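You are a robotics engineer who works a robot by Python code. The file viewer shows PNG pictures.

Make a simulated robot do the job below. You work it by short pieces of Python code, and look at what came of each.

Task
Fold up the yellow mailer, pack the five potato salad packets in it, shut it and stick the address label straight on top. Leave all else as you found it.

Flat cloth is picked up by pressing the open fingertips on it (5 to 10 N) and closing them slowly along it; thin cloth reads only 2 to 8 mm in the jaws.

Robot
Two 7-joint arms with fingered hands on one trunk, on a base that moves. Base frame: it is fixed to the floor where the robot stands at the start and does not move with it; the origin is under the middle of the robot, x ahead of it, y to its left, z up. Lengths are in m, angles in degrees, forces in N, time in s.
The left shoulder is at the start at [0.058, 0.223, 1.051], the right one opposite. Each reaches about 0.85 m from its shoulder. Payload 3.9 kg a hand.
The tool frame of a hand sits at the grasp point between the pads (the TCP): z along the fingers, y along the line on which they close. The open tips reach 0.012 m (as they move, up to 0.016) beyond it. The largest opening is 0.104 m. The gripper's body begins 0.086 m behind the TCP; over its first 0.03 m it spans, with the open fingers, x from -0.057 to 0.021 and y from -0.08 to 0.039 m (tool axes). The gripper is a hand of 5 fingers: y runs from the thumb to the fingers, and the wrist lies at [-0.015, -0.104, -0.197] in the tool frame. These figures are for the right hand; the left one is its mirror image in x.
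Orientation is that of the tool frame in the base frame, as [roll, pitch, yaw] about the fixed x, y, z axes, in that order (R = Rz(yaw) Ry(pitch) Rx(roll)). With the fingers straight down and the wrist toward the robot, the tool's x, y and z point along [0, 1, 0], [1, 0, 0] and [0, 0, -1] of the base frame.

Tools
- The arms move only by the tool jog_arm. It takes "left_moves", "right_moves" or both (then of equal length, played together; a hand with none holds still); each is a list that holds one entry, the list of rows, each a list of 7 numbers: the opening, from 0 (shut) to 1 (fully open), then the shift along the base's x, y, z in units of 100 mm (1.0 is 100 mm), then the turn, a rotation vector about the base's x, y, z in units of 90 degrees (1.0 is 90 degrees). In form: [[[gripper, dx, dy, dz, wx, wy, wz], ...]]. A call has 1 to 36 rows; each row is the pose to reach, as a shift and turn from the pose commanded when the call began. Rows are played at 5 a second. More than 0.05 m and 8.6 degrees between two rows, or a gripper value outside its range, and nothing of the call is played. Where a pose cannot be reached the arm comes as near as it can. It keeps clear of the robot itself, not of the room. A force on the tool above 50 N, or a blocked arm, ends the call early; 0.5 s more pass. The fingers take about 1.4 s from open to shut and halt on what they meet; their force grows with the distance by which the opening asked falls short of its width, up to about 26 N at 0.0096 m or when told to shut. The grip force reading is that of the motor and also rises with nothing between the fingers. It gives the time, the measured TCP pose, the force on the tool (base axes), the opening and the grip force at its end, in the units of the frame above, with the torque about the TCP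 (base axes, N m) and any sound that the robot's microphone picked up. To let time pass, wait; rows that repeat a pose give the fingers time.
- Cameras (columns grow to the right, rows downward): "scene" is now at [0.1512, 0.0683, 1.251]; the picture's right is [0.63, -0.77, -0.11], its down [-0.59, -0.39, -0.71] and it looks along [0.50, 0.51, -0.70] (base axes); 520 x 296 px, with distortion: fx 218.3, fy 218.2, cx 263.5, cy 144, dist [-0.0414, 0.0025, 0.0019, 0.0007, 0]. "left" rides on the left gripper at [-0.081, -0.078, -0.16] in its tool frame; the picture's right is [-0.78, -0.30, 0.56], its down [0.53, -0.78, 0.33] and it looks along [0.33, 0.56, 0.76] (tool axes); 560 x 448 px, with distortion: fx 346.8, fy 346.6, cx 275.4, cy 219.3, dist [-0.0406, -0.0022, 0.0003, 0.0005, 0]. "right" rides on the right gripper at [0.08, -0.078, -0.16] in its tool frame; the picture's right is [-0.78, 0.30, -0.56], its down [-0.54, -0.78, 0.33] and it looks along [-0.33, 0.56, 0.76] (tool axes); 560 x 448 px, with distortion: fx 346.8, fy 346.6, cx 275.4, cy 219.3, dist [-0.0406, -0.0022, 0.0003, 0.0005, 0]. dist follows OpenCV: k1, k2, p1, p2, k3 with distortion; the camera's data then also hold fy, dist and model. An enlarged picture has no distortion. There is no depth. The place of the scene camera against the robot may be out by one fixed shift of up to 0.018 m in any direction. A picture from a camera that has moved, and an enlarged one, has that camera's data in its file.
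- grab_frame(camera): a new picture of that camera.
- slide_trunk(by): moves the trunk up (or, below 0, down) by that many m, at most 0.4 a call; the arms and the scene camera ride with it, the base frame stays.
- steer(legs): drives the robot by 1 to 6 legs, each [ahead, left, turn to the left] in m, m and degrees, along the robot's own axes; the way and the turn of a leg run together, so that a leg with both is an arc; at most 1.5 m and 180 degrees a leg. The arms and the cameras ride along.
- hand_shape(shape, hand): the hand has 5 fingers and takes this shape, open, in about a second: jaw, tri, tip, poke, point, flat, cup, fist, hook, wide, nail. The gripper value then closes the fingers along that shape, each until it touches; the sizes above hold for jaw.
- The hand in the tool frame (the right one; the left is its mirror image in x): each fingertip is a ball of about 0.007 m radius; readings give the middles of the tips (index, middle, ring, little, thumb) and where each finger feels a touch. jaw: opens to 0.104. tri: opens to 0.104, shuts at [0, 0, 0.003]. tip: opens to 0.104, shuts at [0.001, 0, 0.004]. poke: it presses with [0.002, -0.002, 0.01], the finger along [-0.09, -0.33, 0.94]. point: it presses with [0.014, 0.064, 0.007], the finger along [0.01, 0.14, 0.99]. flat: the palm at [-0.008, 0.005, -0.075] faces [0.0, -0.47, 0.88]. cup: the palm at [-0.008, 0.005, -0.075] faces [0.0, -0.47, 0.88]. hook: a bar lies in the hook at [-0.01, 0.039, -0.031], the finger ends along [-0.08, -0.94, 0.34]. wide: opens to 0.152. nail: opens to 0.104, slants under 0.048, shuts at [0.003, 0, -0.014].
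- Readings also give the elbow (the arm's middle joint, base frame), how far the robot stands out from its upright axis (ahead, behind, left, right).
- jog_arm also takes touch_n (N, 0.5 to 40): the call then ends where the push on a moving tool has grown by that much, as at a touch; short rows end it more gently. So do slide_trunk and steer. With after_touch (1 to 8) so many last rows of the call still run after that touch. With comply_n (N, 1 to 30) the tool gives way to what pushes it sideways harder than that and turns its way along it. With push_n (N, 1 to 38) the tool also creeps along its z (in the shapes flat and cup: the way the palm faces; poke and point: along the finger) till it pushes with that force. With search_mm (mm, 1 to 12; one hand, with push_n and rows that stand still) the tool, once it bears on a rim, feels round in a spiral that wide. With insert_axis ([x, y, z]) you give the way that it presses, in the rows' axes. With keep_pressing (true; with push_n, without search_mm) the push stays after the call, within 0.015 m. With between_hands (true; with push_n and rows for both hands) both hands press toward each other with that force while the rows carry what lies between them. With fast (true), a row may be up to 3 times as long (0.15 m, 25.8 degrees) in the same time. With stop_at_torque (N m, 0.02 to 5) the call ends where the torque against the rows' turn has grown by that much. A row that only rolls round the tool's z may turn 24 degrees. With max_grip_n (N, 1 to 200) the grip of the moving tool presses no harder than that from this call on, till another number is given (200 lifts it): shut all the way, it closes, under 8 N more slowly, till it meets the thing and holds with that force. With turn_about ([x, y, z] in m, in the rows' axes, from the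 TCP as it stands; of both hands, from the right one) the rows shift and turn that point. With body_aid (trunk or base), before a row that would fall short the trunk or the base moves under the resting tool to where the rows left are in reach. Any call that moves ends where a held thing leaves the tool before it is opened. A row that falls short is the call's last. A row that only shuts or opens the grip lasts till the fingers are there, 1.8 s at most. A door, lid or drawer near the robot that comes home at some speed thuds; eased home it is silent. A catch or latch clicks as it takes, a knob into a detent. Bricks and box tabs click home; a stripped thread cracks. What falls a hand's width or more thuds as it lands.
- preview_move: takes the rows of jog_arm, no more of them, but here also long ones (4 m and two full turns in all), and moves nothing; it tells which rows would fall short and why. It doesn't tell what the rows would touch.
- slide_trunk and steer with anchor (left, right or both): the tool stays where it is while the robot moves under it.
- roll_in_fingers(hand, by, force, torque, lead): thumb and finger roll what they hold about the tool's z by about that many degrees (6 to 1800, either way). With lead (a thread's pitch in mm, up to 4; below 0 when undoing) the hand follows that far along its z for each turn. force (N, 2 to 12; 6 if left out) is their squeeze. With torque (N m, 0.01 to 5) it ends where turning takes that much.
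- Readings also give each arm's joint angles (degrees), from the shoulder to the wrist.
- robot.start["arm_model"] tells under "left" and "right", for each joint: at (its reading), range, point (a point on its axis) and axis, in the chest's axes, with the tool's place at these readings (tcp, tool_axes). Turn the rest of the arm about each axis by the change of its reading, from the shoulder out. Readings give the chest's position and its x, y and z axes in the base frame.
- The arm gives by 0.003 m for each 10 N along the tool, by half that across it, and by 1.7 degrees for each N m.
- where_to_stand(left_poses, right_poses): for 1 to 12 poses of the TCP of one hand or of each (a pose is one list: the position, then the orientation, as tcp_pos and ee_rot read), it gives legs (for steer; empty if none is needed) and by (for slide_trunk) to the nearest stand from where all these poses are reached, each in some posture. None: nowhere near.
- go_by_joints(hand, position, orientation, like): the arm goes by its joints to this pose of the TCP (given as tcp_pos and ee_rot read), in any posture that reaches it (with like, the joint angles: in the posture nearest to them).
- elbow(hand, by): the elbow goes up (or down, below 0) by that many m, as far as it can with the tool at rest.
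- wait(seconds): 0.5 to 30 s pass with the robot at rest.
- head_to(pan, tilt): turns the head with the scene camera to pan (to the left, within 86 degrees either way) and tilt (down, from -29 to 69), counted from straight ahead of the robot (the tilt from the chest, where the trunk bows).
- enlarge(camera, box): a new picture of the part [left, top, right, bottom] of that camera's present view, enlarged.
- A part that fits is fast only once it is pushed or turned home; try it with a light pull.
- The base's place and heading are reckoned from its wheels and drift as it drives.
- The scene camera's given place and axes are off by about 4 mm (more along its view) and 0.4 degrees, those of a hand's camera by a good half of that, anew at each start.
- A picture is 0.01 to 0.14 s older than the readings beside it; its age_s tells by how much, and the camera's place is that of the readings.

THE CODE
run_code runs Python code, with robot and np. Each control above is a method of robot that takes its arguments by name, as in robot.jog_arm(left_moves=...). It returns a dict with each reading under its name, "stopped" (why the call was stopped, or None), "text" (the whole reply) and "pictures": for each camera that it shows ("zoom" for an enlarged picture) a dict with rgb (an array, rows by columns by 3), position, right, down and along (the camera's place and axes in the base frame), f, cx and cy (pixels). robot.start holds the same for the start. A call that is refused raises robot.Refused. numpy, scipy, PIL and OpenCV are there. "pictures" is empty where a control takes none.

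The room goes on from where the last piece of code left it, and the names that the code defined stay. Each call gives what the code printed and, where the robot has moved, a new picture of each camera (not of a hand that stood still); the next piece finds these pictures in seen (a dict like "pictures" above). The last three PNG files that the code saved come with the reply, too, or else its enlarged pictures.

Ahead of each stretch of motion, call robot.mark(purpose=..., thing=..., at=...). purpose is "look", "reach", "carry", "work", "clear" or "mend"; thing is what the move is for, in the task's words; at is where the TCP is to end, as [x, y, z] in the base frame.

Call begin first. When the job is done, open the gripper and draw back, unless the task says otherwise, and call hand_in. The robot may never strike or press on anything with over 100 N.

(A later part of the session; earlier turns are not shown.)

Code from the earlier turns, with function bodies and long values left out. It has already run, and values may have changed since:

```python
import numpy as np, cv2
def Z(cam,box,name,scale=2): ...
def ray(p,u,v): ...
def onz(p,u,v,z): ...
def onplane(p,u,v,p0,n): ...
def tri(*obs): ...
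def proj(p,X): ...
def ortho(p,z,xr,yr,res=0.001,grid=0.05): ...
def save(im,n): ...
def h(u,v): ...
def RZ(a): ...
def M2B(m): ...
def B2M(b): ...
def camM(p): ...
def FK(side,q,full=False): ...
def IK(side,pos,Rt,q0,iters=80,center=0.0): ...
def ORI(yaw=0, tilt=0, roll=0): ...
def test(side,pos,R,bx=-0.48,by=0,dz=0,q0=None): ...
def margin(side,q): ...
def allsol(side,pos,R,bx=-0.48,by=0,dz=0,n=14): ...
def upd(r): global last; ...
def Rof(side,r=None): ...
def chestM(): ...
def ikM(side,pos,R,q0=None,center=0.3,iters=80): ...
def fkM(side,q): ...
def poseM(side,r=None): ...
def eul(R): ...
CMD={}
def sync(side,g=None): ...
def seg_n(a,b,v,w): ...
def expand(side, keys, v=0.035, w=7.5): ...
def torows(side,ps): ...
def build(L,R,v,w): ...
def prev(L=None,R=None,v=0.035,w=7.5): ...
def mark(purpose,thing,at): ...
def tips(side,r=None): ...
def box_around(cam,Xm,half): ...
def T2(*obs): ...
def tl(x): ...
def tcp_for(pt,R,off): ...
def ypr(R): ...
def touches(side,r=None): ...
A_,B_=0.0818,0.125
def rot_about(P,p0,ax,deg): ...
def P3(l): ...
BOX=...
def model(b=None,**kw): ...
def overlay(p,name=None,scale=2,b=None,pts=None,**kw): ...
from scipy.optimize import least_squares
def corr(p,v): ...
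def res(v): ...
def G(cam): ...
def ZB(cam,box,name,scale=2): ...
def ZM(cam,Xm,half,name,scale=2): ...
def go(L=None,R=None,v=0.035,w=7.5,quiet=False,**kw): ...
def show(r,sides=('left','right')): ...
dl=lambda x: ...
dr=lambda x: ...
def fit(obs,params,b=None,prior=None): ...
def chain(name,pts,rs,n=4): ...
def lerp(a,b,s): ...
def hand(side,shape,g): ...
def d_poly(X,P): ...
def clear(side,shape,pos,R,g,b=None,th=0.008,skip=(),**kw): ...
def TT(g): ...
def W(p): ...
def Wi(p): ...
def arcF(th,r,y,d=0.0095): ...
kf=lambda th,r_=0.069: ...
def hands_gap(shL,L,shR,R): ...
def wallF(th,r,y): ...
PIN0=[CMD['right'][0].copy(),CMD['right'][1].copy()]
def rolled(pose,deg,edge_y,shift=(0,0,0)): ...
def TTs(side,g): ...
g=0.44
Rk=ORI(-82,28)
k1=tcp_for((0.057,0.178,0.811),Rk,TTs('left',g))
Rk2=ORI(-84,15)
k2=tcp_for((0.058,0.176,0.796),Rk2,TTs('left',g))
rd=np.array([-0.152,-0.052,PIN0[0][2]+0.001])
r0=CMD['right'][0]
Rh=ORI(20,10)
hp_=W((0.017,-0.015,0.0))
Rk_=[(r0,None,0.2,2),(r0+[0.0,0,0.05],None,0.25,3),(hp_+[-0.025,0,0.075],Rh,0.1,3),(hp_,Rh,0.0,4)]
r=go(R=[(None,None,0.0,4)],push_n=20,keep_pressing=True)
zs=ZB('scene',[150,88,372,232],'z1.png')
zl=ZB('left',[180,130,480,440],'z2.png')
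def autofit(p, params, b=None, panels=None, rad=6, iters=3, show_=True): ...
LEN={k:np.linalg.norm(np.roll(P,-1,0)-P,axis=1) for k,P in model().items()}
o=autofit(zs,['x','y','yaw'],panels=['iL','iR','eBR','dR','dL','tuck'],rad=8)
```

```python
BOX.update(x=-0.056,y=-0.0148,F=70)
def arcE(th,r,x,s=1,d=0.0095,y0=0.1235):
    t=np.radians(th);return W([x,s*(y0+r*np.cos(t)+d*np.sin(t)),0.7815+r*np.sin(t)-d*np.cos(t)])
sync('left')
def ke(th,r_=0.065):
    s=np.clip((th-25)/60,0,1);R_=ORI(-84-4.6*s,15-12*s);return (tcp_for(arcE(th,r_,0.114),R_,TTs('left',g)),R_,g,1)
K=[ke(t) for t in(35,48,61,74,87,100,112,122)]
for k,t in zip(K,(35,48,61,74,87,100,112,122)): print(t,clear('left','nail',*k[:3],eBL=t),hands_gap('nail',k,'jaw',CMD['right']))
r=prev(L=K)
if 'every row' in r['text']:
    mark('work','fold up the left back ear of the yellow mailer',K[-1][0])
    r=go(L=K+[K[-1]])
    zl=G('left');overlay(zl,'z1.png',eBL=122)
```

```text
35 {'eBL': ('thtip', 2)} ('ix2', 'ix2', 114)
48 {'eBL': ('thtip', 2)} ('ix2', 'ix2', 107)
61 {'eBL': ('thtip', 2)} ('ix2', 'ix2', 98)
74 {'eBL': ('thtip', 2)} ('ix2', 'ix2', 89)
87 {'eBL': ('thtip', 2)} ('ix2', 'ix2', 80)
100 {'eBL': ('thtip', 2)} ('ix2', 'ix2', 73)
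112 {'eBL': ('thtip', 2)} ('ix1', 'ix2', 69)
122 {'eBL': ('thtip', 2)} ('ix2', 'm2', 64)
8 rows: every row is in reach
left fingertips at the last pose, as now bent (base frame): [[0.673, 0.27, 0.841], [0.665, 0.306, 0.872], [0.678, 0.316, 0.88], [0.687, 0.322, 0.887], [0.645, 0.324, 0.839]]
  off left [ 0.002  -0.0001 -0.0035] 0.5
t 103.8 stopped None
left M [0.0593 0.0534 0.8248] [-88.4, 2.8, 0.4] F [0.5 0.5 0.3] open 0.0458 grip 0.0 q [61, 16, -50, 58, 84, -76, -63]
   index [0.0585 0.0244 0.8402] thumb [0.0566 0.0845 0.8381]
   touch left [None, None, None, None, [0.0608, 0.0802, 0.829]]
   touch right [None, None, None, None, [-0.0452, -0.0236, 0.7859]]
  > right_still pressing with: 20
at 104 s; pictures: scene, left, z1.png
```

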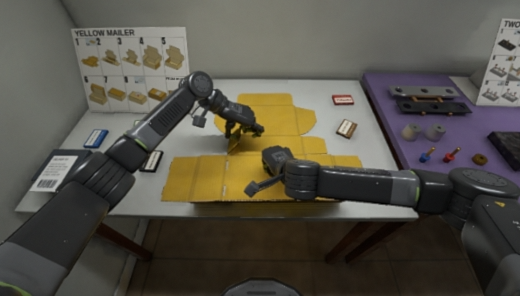

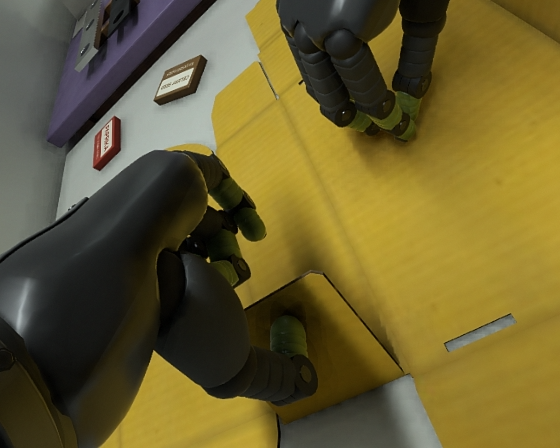

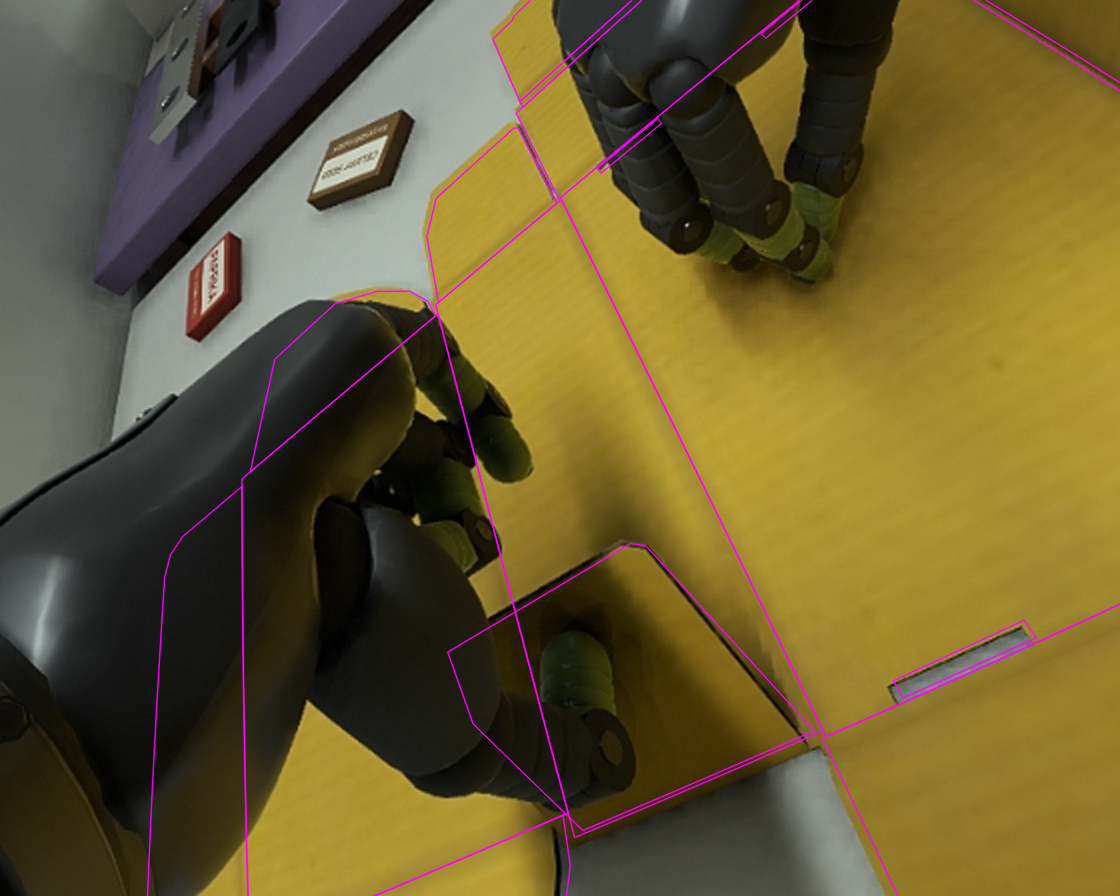

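```python
sync('left')
Re=ORI(-88.6,0)
top=W((0.122,0.14,0.872))
mark('reach','left back ear of the yellow mailer',W((0.122,0.1235,0.843)))
r=go(L=[ke(105),(ke(85)[0]+[0,0,0.004],Re,0.6,1),(top,Re,1.0,3)])
r=upd(robot.hand_shape(shape='jaw',hand='left'));sync('left',1.0)
zl=G('left');overlay(zl,'z1.png',eBL=70)
zs=ZM('scene',W((0.1,0.14,0.83)),44,'z2.png');overlay(zs,'z2.png',eBL=70)
```

```text
off left [-0.0002 -0.0006  0.0029] 0.6
t 105.2 stopped None
left M [0.0623 0.1276 0.8749] [-88.9, 0.4, -0.3] F [0.4 1.  0.1] open 0.0982 grip 0.0 q [66, 24, -49, 60, 87, -84, -63]
   index [0.0636 0.0715 0.8723] thumb [0.0601 0.1861 0.8727]
   touch right [None, None, None, None, [-0.0453, -0.0228, 0.7854]]
  > right_still pressing with: 20
at 106 s; pictures: scene, left, z1.png, z2.png
```

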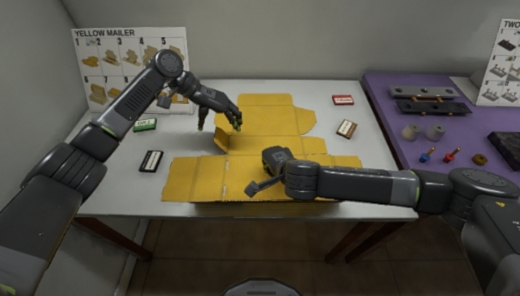

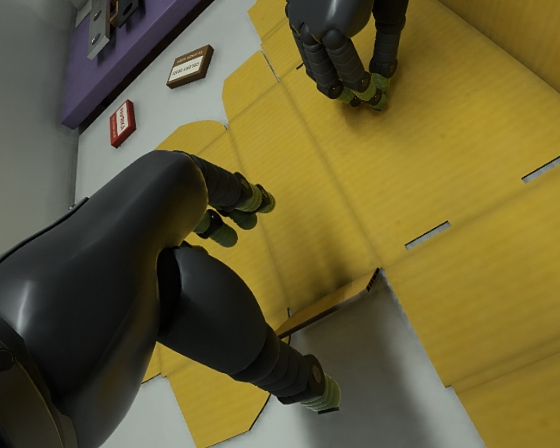

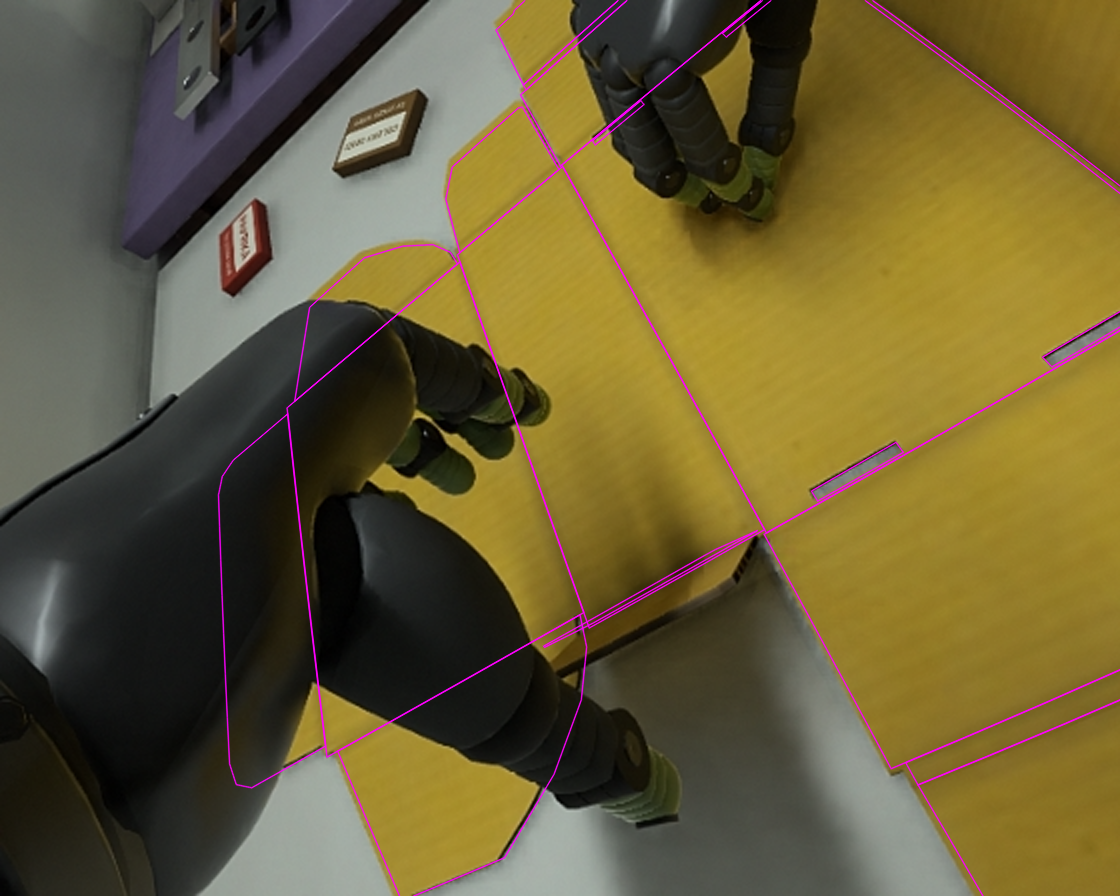

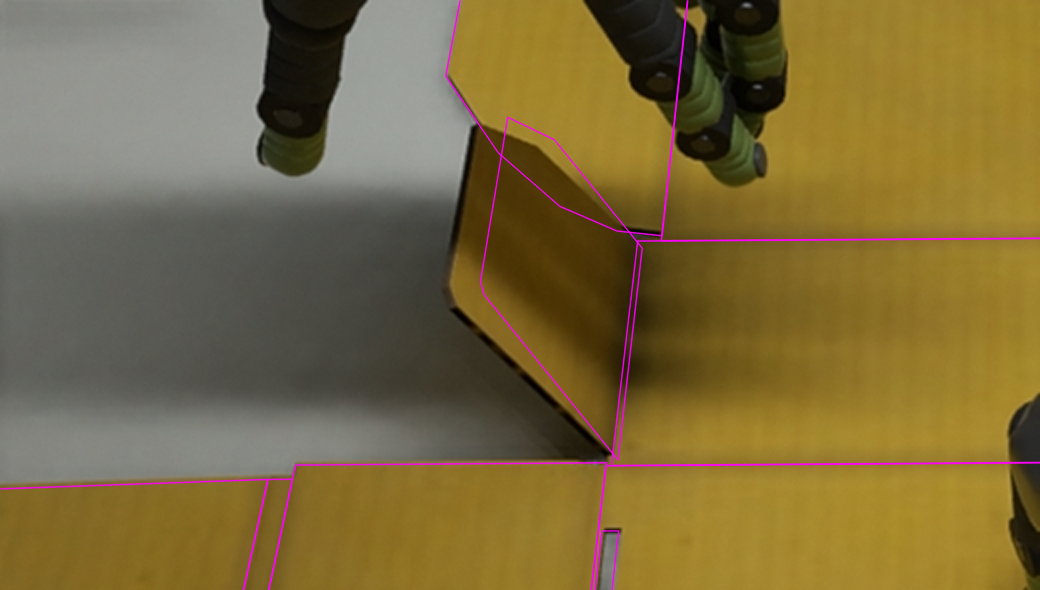

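```python
BOX.update(eBL=62)
sync('left')
def swing(th,roll,yin=0.113,r_=0.042,s_=0.062,yaw=0):
    t=np.radians(th);return (W([A_+r_*np.cos(t)-s_*np.sin(t),yin,0.7815+r_*np.sin(t)+s_*np.cos(t)]),ORI(-90+BOX['yaw']+yaw,0,roll),0.0,1)
ths=[8,18,28,38,48,58,68,78,86,91]
SW=[swing(t,t*0.33) for t in ths]
for t,k in zip(ths,SW): print(t,clear('left','jaw',*k[:3],B=t,eBL=95,th=0.015),clear('right','jaw',*CMD['right'],B=t,eBL=95,th=0.015,skip=('bottom',)),hands_gap('jaw',k,'jaw',CMD['right']),ikM('left',k[0],k[1])[0].round())
p0=swing(0,0)
mark('reach','left back ear of the yellow mailer',p0[0])
r=go(L=[(p0[0]+[0,0.012,0.012],p0[1],0.8,1),(p0[0]+[0,0.006,0],p0[1],0.45,2),(p0[0],p0[1],0.0,2),(p0[0],p0[1],0.0,1)],max_grip_n=200)
print(r['left_fingertips'])
zs=ZM('scene',W((0.1,0.12,0.83)),44,'z2.png');overlay(zs,'z2.png',eBL=95)
prev(L=SW)
```

```text
8 {'eBL': ('thtip', -5)} {'table': ('thtip', 3)} ('ix2', 'ix2', 97) [ 64.  25. -56.  65.  88. -75. -62.]
18 {'eBL': ('thtip', -5)} {'table': ('thtip', 3)} ('ix2', 'ix2', 88) [ 62.  28. -55.  74.  86. -73. -58.]
28 {'eBL': ('thtip', -5)} {'table': ('thtip', 3)} ('ix2', 'ixbase', 79) [ 60.  31. -55.  81.  83. -70. -56.]
38 {'eBL': ('thtip', -5)} {'table': ('thtip', 3)} ('ix2', 'ixbase', 71) [ 57.  34. -54.  88.  80. -68. -53.]
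48 {'eBL': ('thtip', -5)} {'table': ('thtip', 3)} ('ix2', 'ixbase', 65) [ 54.  36. -54.  94.  77. -65. -51.]
58 {'eBL': ('thtip', -5)} {'table': ('thtip', 3)} ('ix2', 'ixbase', 62) [ 51.  38. -54. 100.  73. -62. -50.]
68 {'eBL': ('thtip', -5)} {'table': ('thtip', 3)} ('ix2', 'palmtip', 60) [ 48.  40. -53. 104.  68. -60. -48.]
78 {'eBL': ('thtip', -5)} {'table': ('thtip', 3)} ('m2', 'palmtip', 60) [ 45.  41. -53. 108.  64. -57. -47.]
86 {'eBL': ('thtip', -5)} {'table': ('thtip', 3)} ('m2', 'palmtip', 60) [ 42.  42. -53. 110.  59. -54. -47.]
91 {'eBL': ('thtip', -5)} {'table': ('thtip', 3)} ('r2', 'palmtip', 61) [ 40.  43. -53. 112.  57. -53. -46.]
  off left [ 0.0019  0.0019 -0.0009] 0.4
t 107.9 stopped None
left M [0.0668 0.1032 0.8426] [-88.2, -0.2, 0.2] F [-0.8  0.5 -0.9] open 0.0341 grip 0.1 q [64, 20, -51, 57, 85, -80, -64]
   index [0.0621 0.0774 0.8379] thumb [0.0661 0.1281 0.8398]
   touch left [None, None, None, None, [0.0659, 0.1226, 0.8406]]
   touch right [None, None, None, None, [-0.0449, -0.023, 0.7867]]
  > right_still pressing with: 20
[[-0.0055, 0.0256, 0.0046], [0.0109, 0.0199, 0.0031], [0.0269, 0.0215, 0.0008], [0.0437, 0.0242, -0.0121], [0.0001, -0.0249, 0.0029]]
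10 rows: every row is in reach
left fingertips at the last pose, as now bent (base frame): [[0.548, 0.29, 0.817], [0.562, 0.297, 0.824], [0.573, 0.301, 0.834], [0.58, 0.304, 0.853], [0.546, 0.304, 0.82]]
at 109 s; pictures: scene, left, z2.png
```

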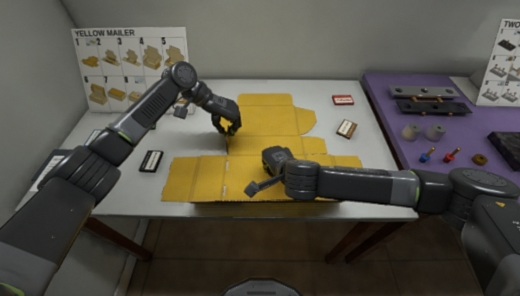

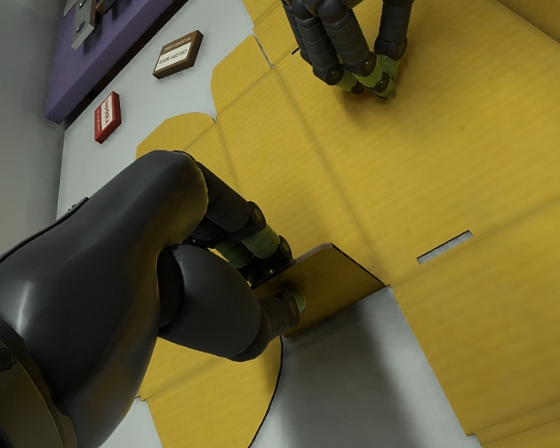

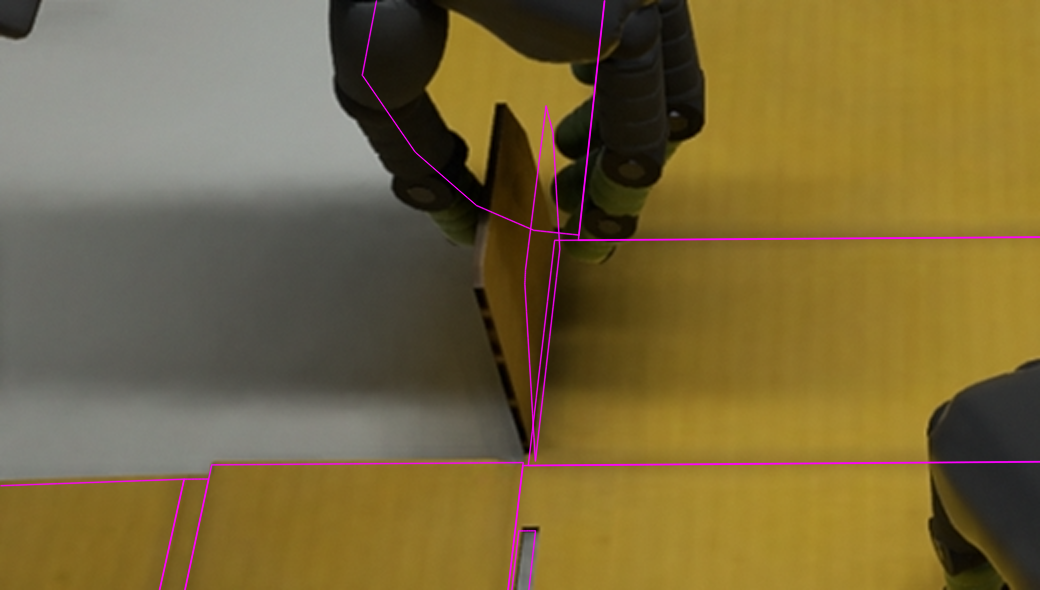

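```python
CMD['left'][2]=0.0
mark('work','fold up the back wall of the yellow mailer',SW[-1][0])
r=go(L=[(p0[0],p0[1],0.0,1)]);print(r['left_fingertips'])
if r['left_grasp_force']>15:
    r=go(L=SW[:5])
zs=ZB('scene',[150,58,372,202],'z1.png');overlay(zs,'z1.png',eBL=95,B=48);overlay(G('left'),'z2.png',eBL=95,B=48)
```

```text
t 110.0 stopped None
left M [0.0651 0.1008 0.842 ] [-88.8, -0.2, -0.2] F [2.9 0.3 0.2] open 0.0004 grip 26.0 q [64, 20, -51, 58, 85, -80, -64]
   index [0.0597 0.1004 0.8404] thumb [0.0646 0.1118 0.8398]
   touch left [[0.0594, 0.1035, 0.8396], [0.0749, 0.1042, 0.8395], [0.0934, 0.1046, 0.8421], None, [0.0652, 0.1074, 0.8402]]
   touch right [None, None, None, None, [-0.0451, -0.0231, 0.7856]]
  > right_still pressing with: 20
[[-0.0054, 0.0003, 0.0016], [0.0098, 0.0015, 0.0038], [0.0274, 0.0023, 0.0], [0.0434, 0.0013, -0.0116], [-0.0003, -0.011, 0.0022]]
  off left [ 0.0017  0.0023 -0.0007] 0.6
t 111.4 stopped None
left M [0.0067 0.1021 0.8535] [-88.4, -0.0, 16.4] F [7.3 2.8 3.5] open 0.0003 grip 25.8 q [52, 34, -50, 94, 74, -68, -52]
   index [0.0018 0.0997 0.8494] thumb [0.0067 0.1131 0.8513]
   touch left [[-0.0, 0.1035, 0.85], [0.0169, 0.1065, 0.8551], [0.0318, 0.1084, 0.8634], None, [0.0081, 0.1083, 0.8508]]
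   touch right [None, None, None, None, [-0.0434, -0.0219, 0.7854]]
  > right_still pressing with: 20
at 111 s; pictures: scene, left, z1.png, z2.png
```

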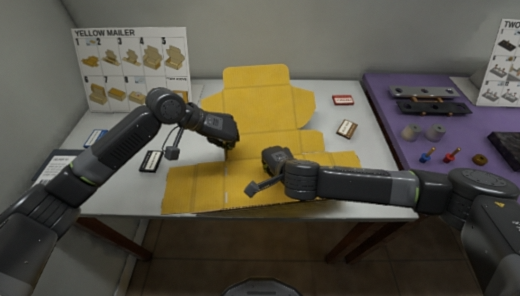

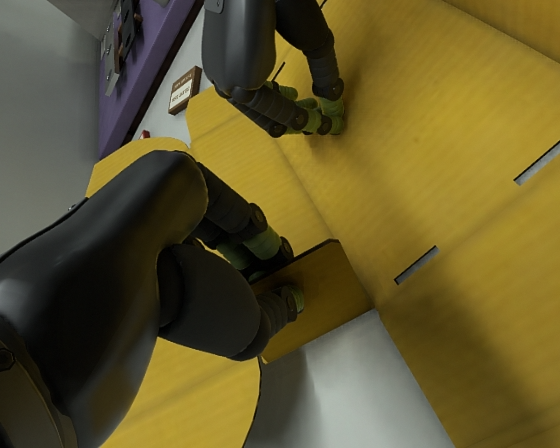

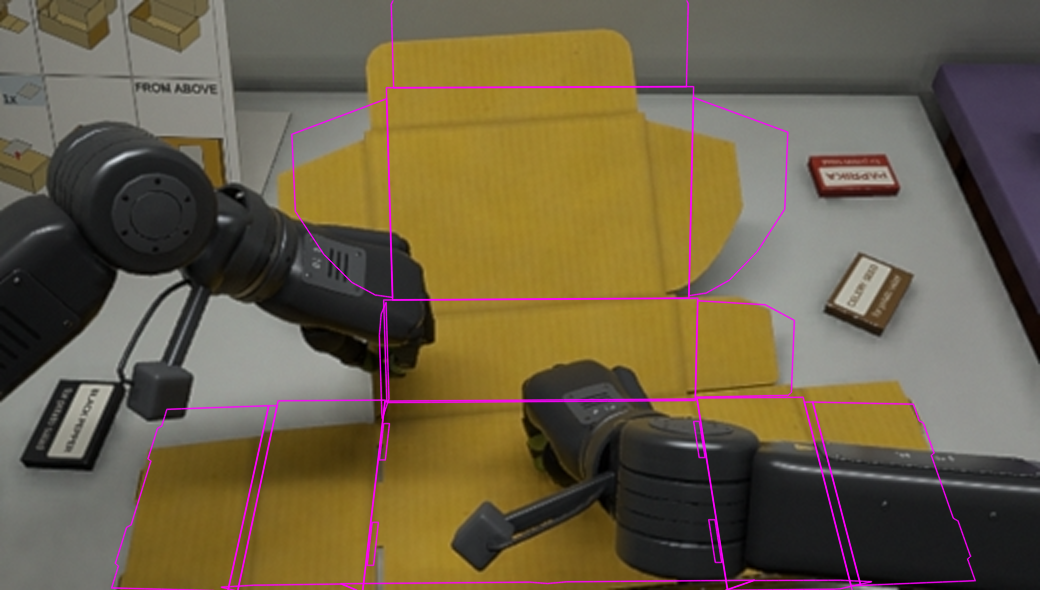

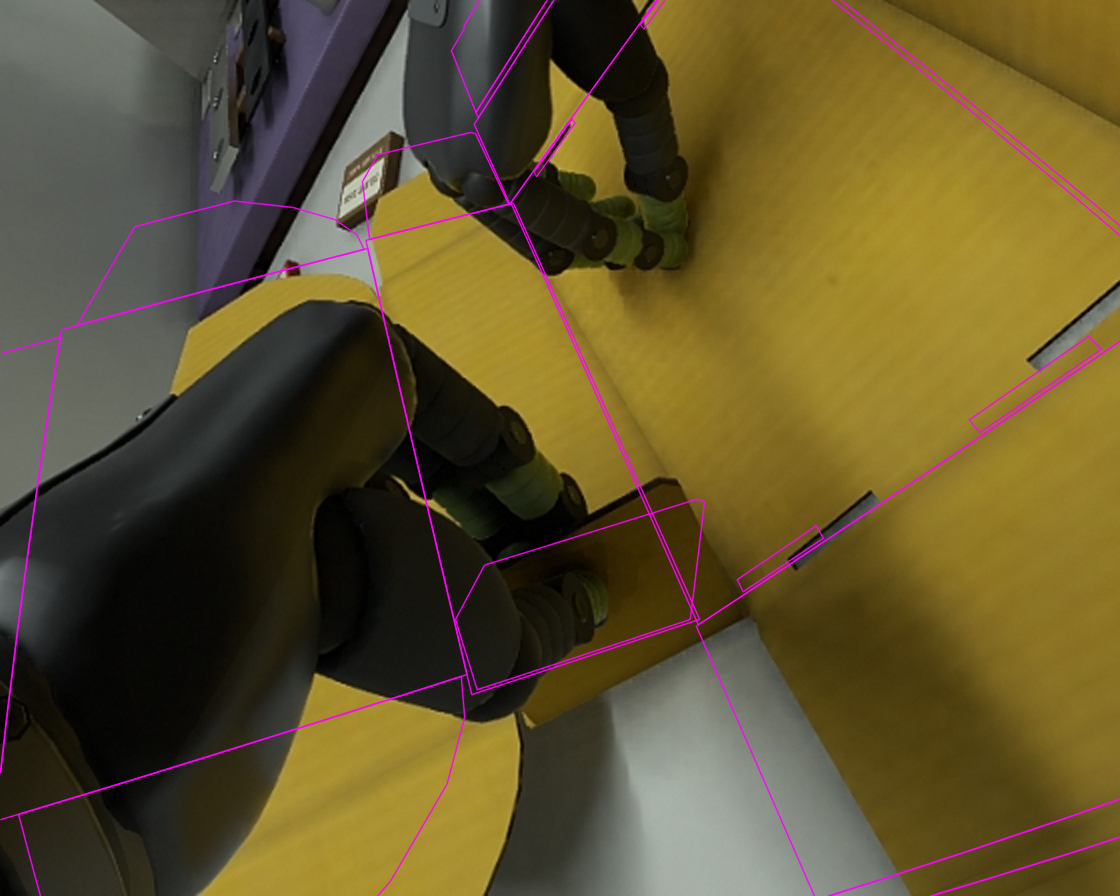

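```python
pl_=G('left');zs2=ZB('scene',[150,88,372,232],'z1.png')
obs=[(pl_,(789,561),'slotBL',1),(pl_,(871,491),'slotBL',0),(pl_,(1028,358),'slotFL',0),(pl_,(665,478),'eBL',2),(pl_,(531,727),'eBL',5),
(zs,(898,381),'iR',1),(zs,(153,448),'iL',1),(zs,(767,317),'eBR',3),(zs,(776,383),'eBR',1),(zs,(735,143),'dR',5),(zs,(279,173),'dL',5),(zs,(643,111),'lid',2),(zs,(365,131),'lid',1)]
o=fit(obs,['x','y','yaw','B','eBL','lid'],dict(BOX,B=30,eBL=90,yaw=6))
BOX.update(o);overlay(zs2,'z1.png');overlay(pl_,'z2.png')
c=Wi(np.mean([t for t in touches('left') if t and True][:2]+[touches('left')[4]]*2,axis=0));print(c,Wi(poseM('left')[0]))
v=Wi(poseM('left')[0])-[A_,0,0.7815];t=np.radians(BOX['B']);print('r,s',v[0]*np.cos(t)+v[2]*np.sin(t),-v[0]*np.sin(t)+v[2]*np.cos(t))
```

```text
{'x': -0.064, 'y': -0.0157, 'yaw': 6.9963, 'B': 32.2662, 'eBL': 100.7545, 'lid': -2.8676} res [ 0.  -0.2 -0.1  0.9 -0.9  2.  -0.1  0.   3.  -5.2 -1.   1.3 -2.8  0.2
  0.7 -3.4 -0.8  0.4 -1.2  0.3 -0.8  0.4 -0.1  0.2  0.  -1. ]
[0.08663971 0.11263551 0.851675  ] [0.08451462 0.10831263 0.8535    ]
r,s 0.04073287769513076 0.05943232973919467
at 111 s; pictures: z1.png, z2.png
```

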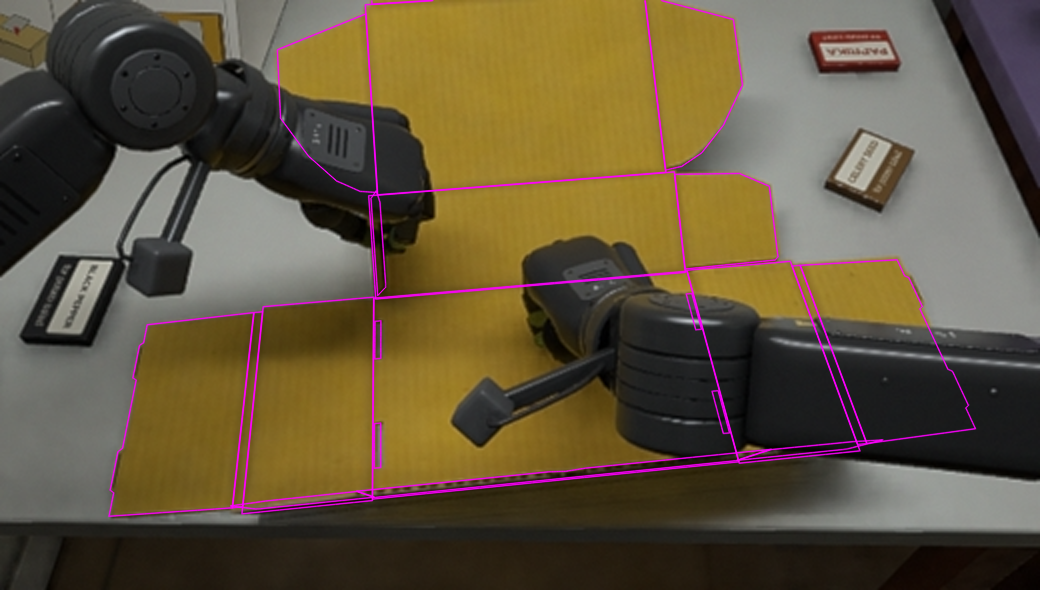

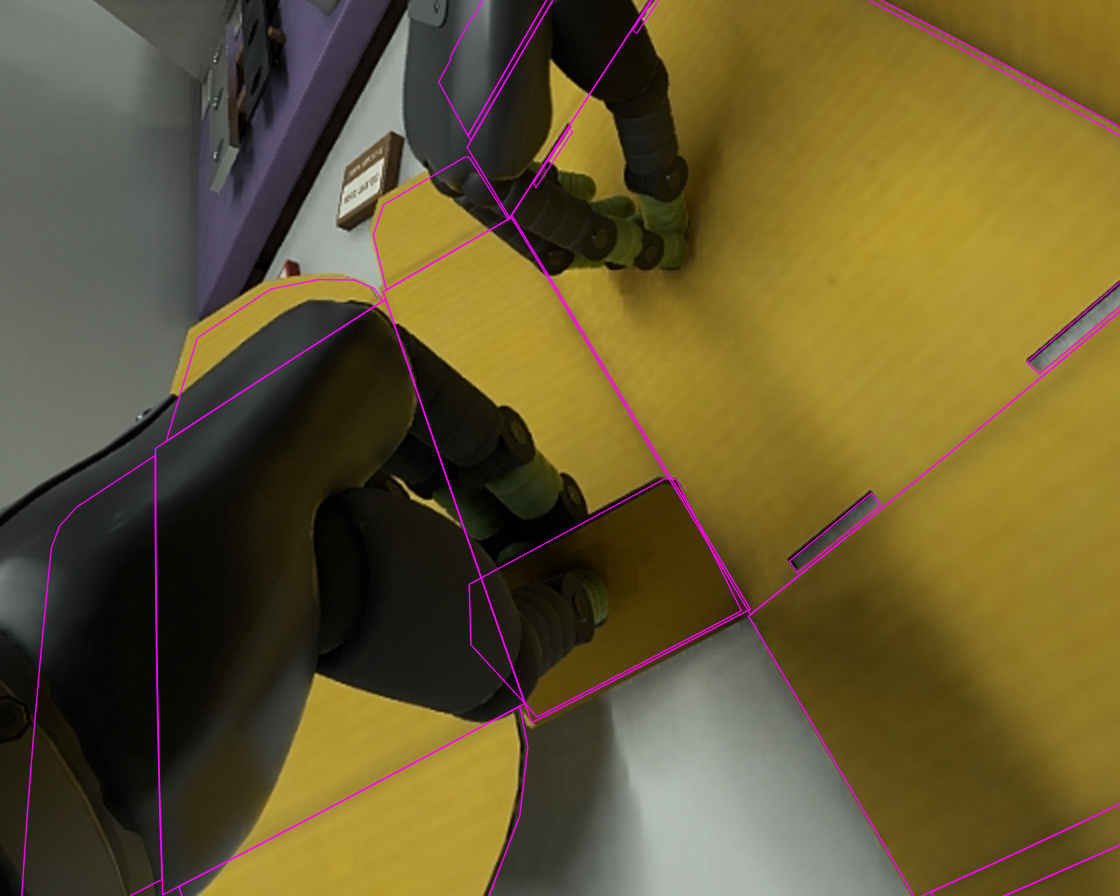

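```python
sync('left')
ths=[40,49,58,67,76,84,89]
SW=[swing(t,16+(t-32)*0.36,yin=0.110,r_=0.0395,s_=0.0577,yaw=-2 if t<50 else 0) for t in ths]
for t,k in zip(ths,SW): print(t,clear('left','jaw',*k[:3],B=t,th=0.02,skip=('eBL',)),clear('right','jaw',*CMD['right'],B=t,th=0.015,skip=('bottom',)),hands_gap('jaw',k,'jaw',CMD['right']))
r=prev(L=SW)
if 'every row' in r['text']:
    mark('work','fold up the back wall of the yellow mailer',SW[-1][0])
    r=go(L=SW)
zs=ZB('scene',[150,58,372,232],'z1.png');overlay(zs,'z1.png',B=89);overlay(G('left'),'z2.png',B=89)
```

```text
40 {} {'table': ('thtip', 3)} ('ix2', 'ixbase', 65)
49 {} {'table': ('thtip', 3)} ('ix2', 'palmtip', 61)
58 {} {'table': ('thtip', 3)} ('ix2', 'palmtip', 58)
67 {} {'table': ('thtip', 3)} ('ix2', 'palmtip', 58)
76 {} {'table': ('thtip', 3)} ('m2', 'palmtip', 58)
84 {} {'table': ('thtip', 3)} ('palmtip', 'camtip', 57)
89 {} {'table': ('thtip', 3)} ('palmtip', 'camtip', 56)
7 rows: every row is in reach
left fingertips at the last pose, as now bent (base frame): [[0.537, 0.28, 0.816], [0.547, 0.288, 0.825], [0.556, 0.295, 0.839], [0.563, 0.297, 0.857], [0.534, 0.293, 0.82]]
  off left [-0.0003 -0.0026  0.0025] 0.2
t 113.1 stopped None
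left M [-0.0531  0.0939  0.8245] [-83.0, 0.1, 36.4] F [3.1 1.7 3.9] open 0.0003 grip 26.0 q [34, 42, -53, 119, 38, -52, -34]
   index [-0.0544  0.0902  0.8193] thumb [-0.0524  0.1039  0.8227]
   touch left [[-0.0561, 0.0947, 0.8186], [-0.0424, 0.0989, 0.8295], [-0.034, 0.1023, 0.8402], None, [-0.0522, 0.0989, 0.8241]]
   touch right [None, [-0.0378, -0.0276, 0.7875], None, None, [-0.0424, -0.0223, 0.7858]]
  > right_still pressing with: 20
at 113 s; pictures: scene, left, z1.png, z2.png
```

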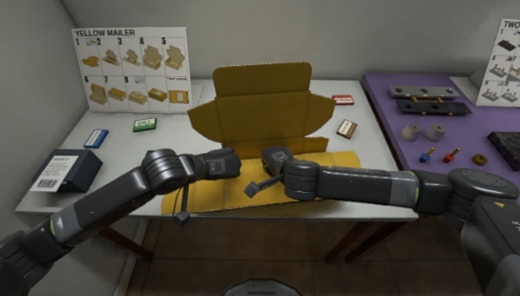

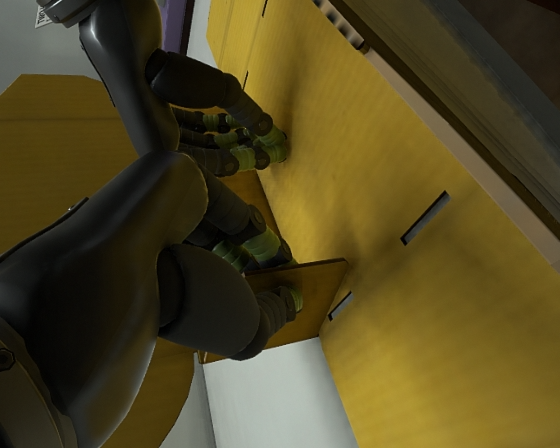

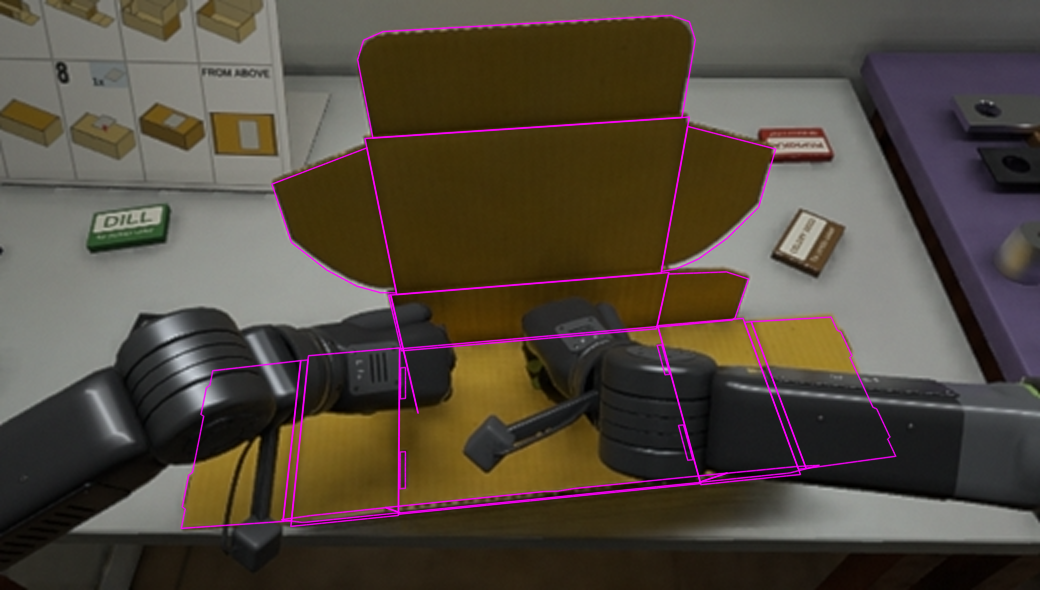

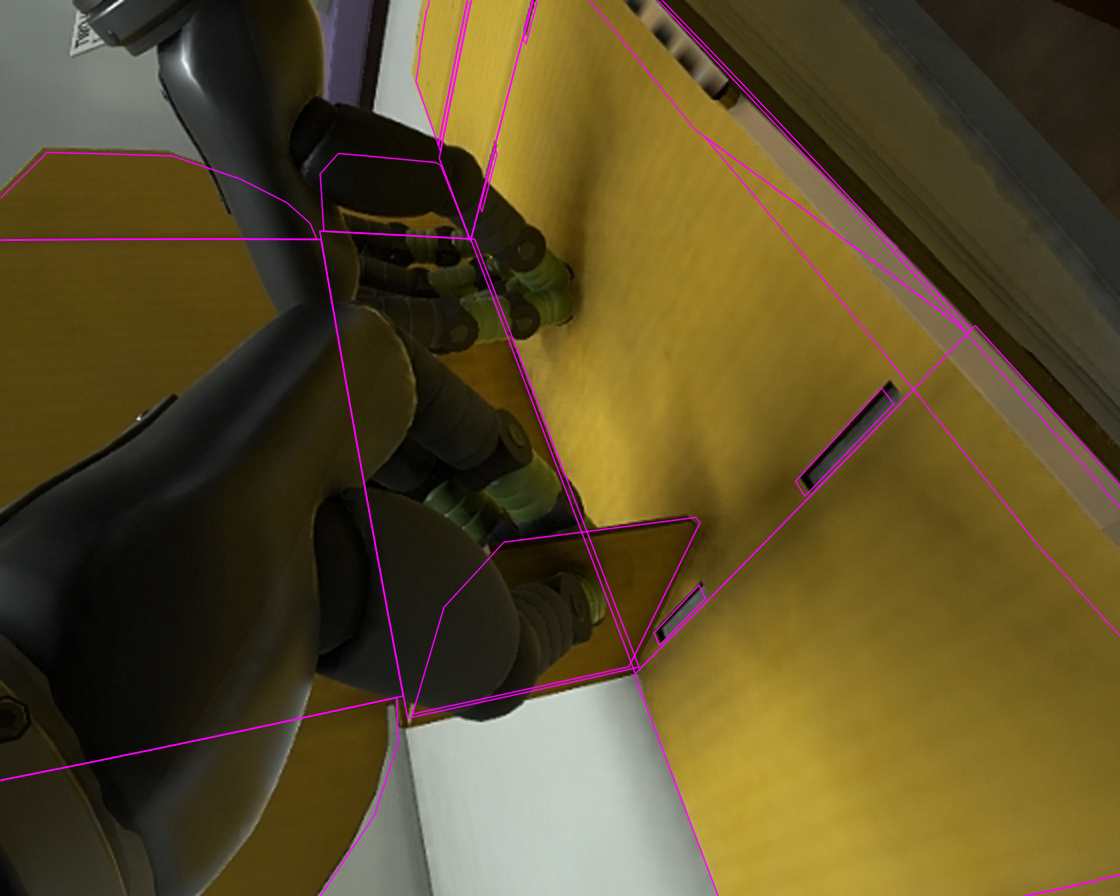

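```python
BOX.update(B=89,lid=-2)
sync('right');sync('left')
piv=poseM('left')[0].copy();piv[2]=0
def rotP(p,deg): return RZ(np.radians(deg))@(np.array(p)-piv)+piv
def box_rot(deg):
    c=rotP([BOX['x'],BOX['y'],0],deg);return dict(BOX,x=c[0],y=c[1],yaw=BOX['yaw']+deg)
Rq=ORI(8,-16);q0=W((-0.066,-0.075,0.799))
print(clear('right','jaw',q0,Rq,0,th=0.012))
r0=CMD['right'][0];l0,Rl0,_=CMD['left']
Rk_=[(r0+[-0.005,-0.004,0.012],None,0.0,1),(q0+[0.012,0.003,0.004],Rq,0.0,4),(q0,Rq,0.0,1)]+[(rotP(q0+[-0.004,0,0],d),RZ(np.radians(d*0.5))@Rq,0.0,1) for d in(-2,-5,-8,-11,-13,-14)]
Lk=[(l0,Rl0,0.0,6),(l0,RZ(np.radians(-12))@Rl0,0.0,6)]
print(hands_gap('jaw',Lk[-1],'jaw',Rk_[-1]),clear('left','jaw',*Lk[-1][:3],b=box_rot(-14),th=0.02))
r=prev(L=Lk,R=Rk_)
if 'every row' in r['text']:
    mark('work','turn the yellow mailer so its right side panel overhangs',Rk_[-1][0])
    r=go(L=Lk,R=Rk_)
b2=box_rot(-14)
zs=ZB('scene',[160,70,400,240],'z1.png');overlay(zs,'z1.png',b=b2);overlay(G('left'),'z2.png',b=b2)
```

```text
{'bottom': ('mtip', 2), 'front': ('thtip', 3), 'table': ('mtip', 6)}
('palmtip', 'camtip', 101) {'eBL': ('thtip', -5)}
12 rows: every row is in reach
left fingertips at the last pose, as now bent (base frame): [[0.538, 0.279, 0.817], [0.55, 0.287, 0.827], [0.559, 0.29, 0.839], [0.565, 0.292, 0.857], [0.537, 0.293, 0.821]]
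right fingertips at the last pose, as now bent (base frame): [[0.512, 0.09, 0.782], [0.518, 0.074, 0.783], [0.526, 0.06, 0.787], [0.537, 0.049, 0.798], [0.51, 0.081, 0.787]]
  off left [-0.0028 -0.0002  0.0006] 0.3
  off right [ 0.0047 -0.0025 -0.0036] 0.4
t 115.9 stopped None
left M [-0.0559  0.0937  0.8251] [-94.8, 0.1, 36.3] F [-2.3  0.8  7. ] open 0.0003 grip 25.6 q [39, 46, -56, 116, 56, -46, -51]
   index [-0.0579  0.0903  0.8199] thumb [-0.0537  0.1032  0.8242]
right M [-0.164  -0.0778  0.7954] [0.7, -15.9, 0.0] F [ 7.9 -4.4 18.4] open 0.0 grip 8.7 q [62, 35, -87, 124, 40, -90, 87]
   index [-0.161  -0.072   0.7908] thumb [-0.167  -0.0802  0.7944]
   touch left [[-0.0583, 0.0947, 0.8192], [-0.0465, 0.0965, 0.8298], [-0.0357, 0.1008, 0.8421], None, [-0.0537, 0.0976, 0.8243]]
   touch right [[-0.1629, -0.0713, 0.7865], None, None, None, None]
at 116 s; pictures: scene, right, left, z1.png, z2.png
```

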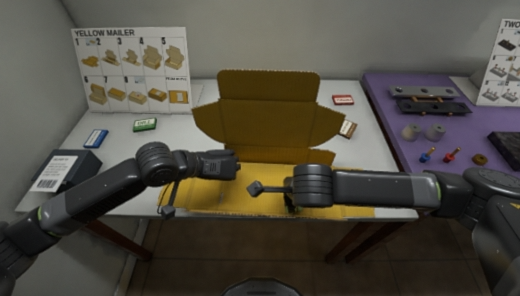

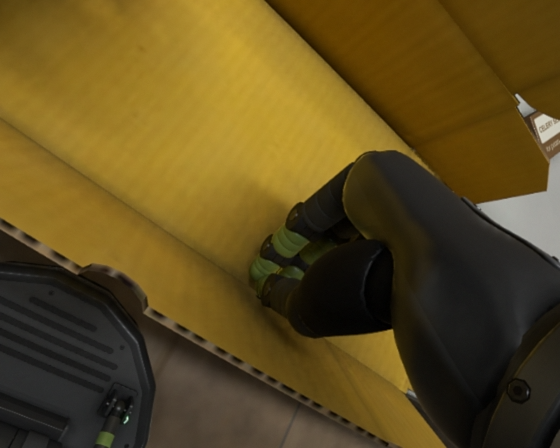

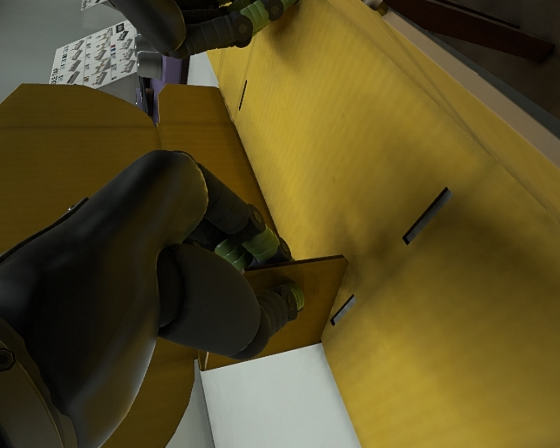

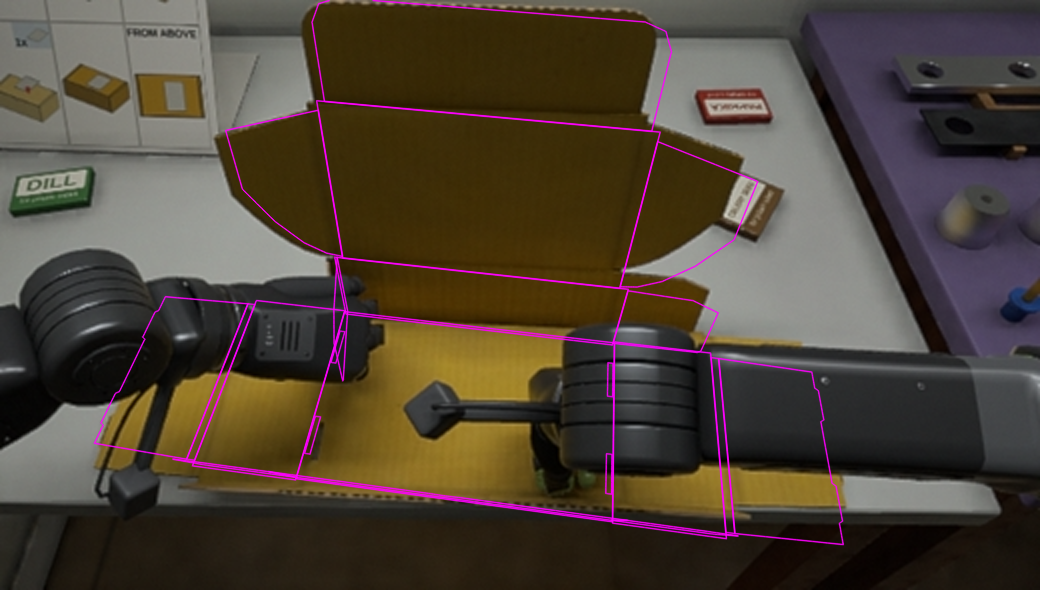

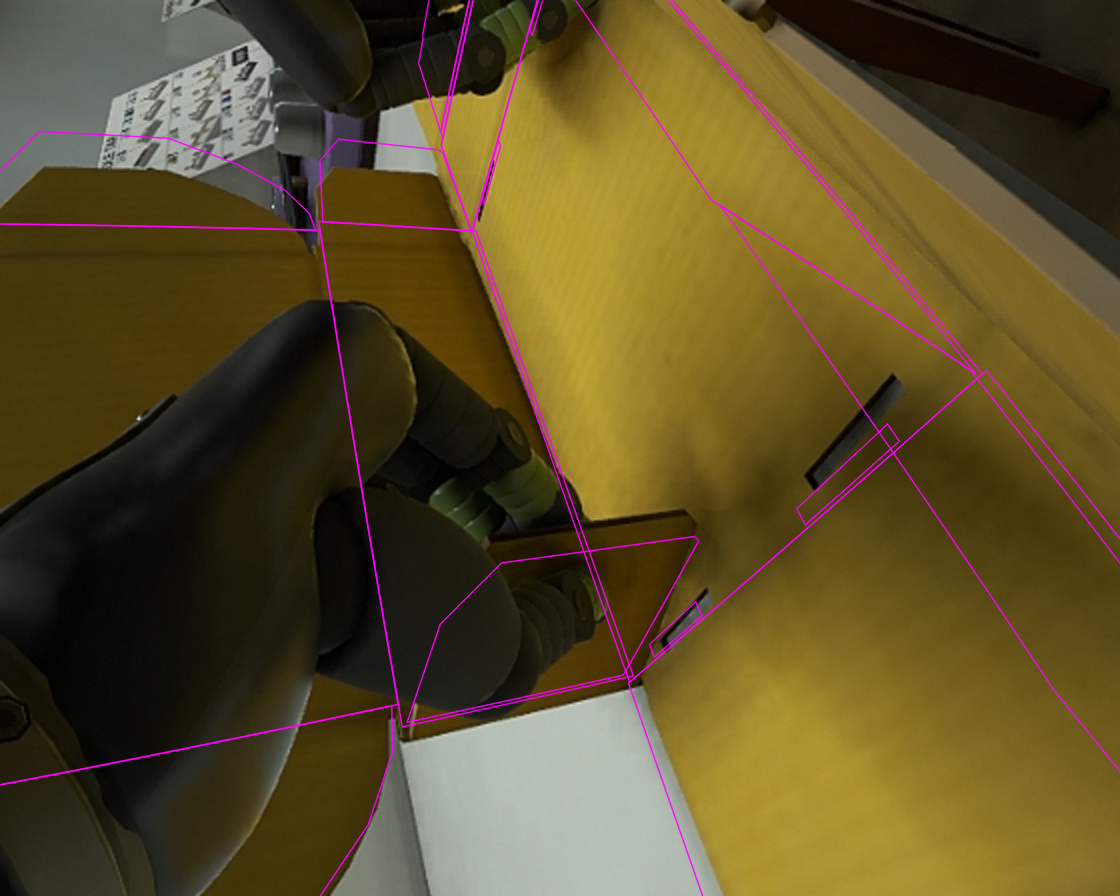

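```python
pl_=G('left');pr_=G('right')
obs=[(pl_,(806,474),'slotFL',0),(pl_,(892,374),'slotFL',1),(pl_,(706,589),'slotBL',0),(pl_,(402,741),'eBL',5),(pl_,(686,510),'eBL',2),
(zs,(844,507),'iR',10),(zs,(801,342),'iR',1),(zs,(94,467),'iL',10),(zs,(743,160),'dR',5),(zs,(214,140),'dL',5),(zs,(708,291),'eBR',3),(zs,(750,516),'eFR',3),(zs,(178,487),'eFL',3)]
o=fit(obs,['x','y','yaw','B','eBL','lid','F'],dict(b2,yaw=-2))
BOX.update(o);overlay(zs,'z1.png');overlay(pr_,'z2.png')
print(model()['iR'][[1,10]].round(4),Wi(tips('right')[4]),Wi(poseM('right')[0]))
```

```text
{'x': -0.0876, 'y': -0.0119, 'yaw': -2.0462, 'B': 86.234, 'eBL': 103.9279, 'lid': 1.5533, 'F': 65.2037} res [-0.5  1.1 -0.5 -0.1  0.8  0.8  5.2 -2.7 -1.1  0.8  0.7  0.5 -0.6  0.9
 -0.8  1.7  0.5 -0.5 -0.7  0.   0.  -0.7 -0.1 -0.   0.4  0.1]
[[-0.0231 -0.3117  0.783 ]
 [-0.1734 -0.3063  0.783 ]] [-0.07691818 -0.07107986  0.79438116] [-0.07404073 -0.06854169  0.7954    ]
at 116 s; pictures: z1.png, z2.png
```

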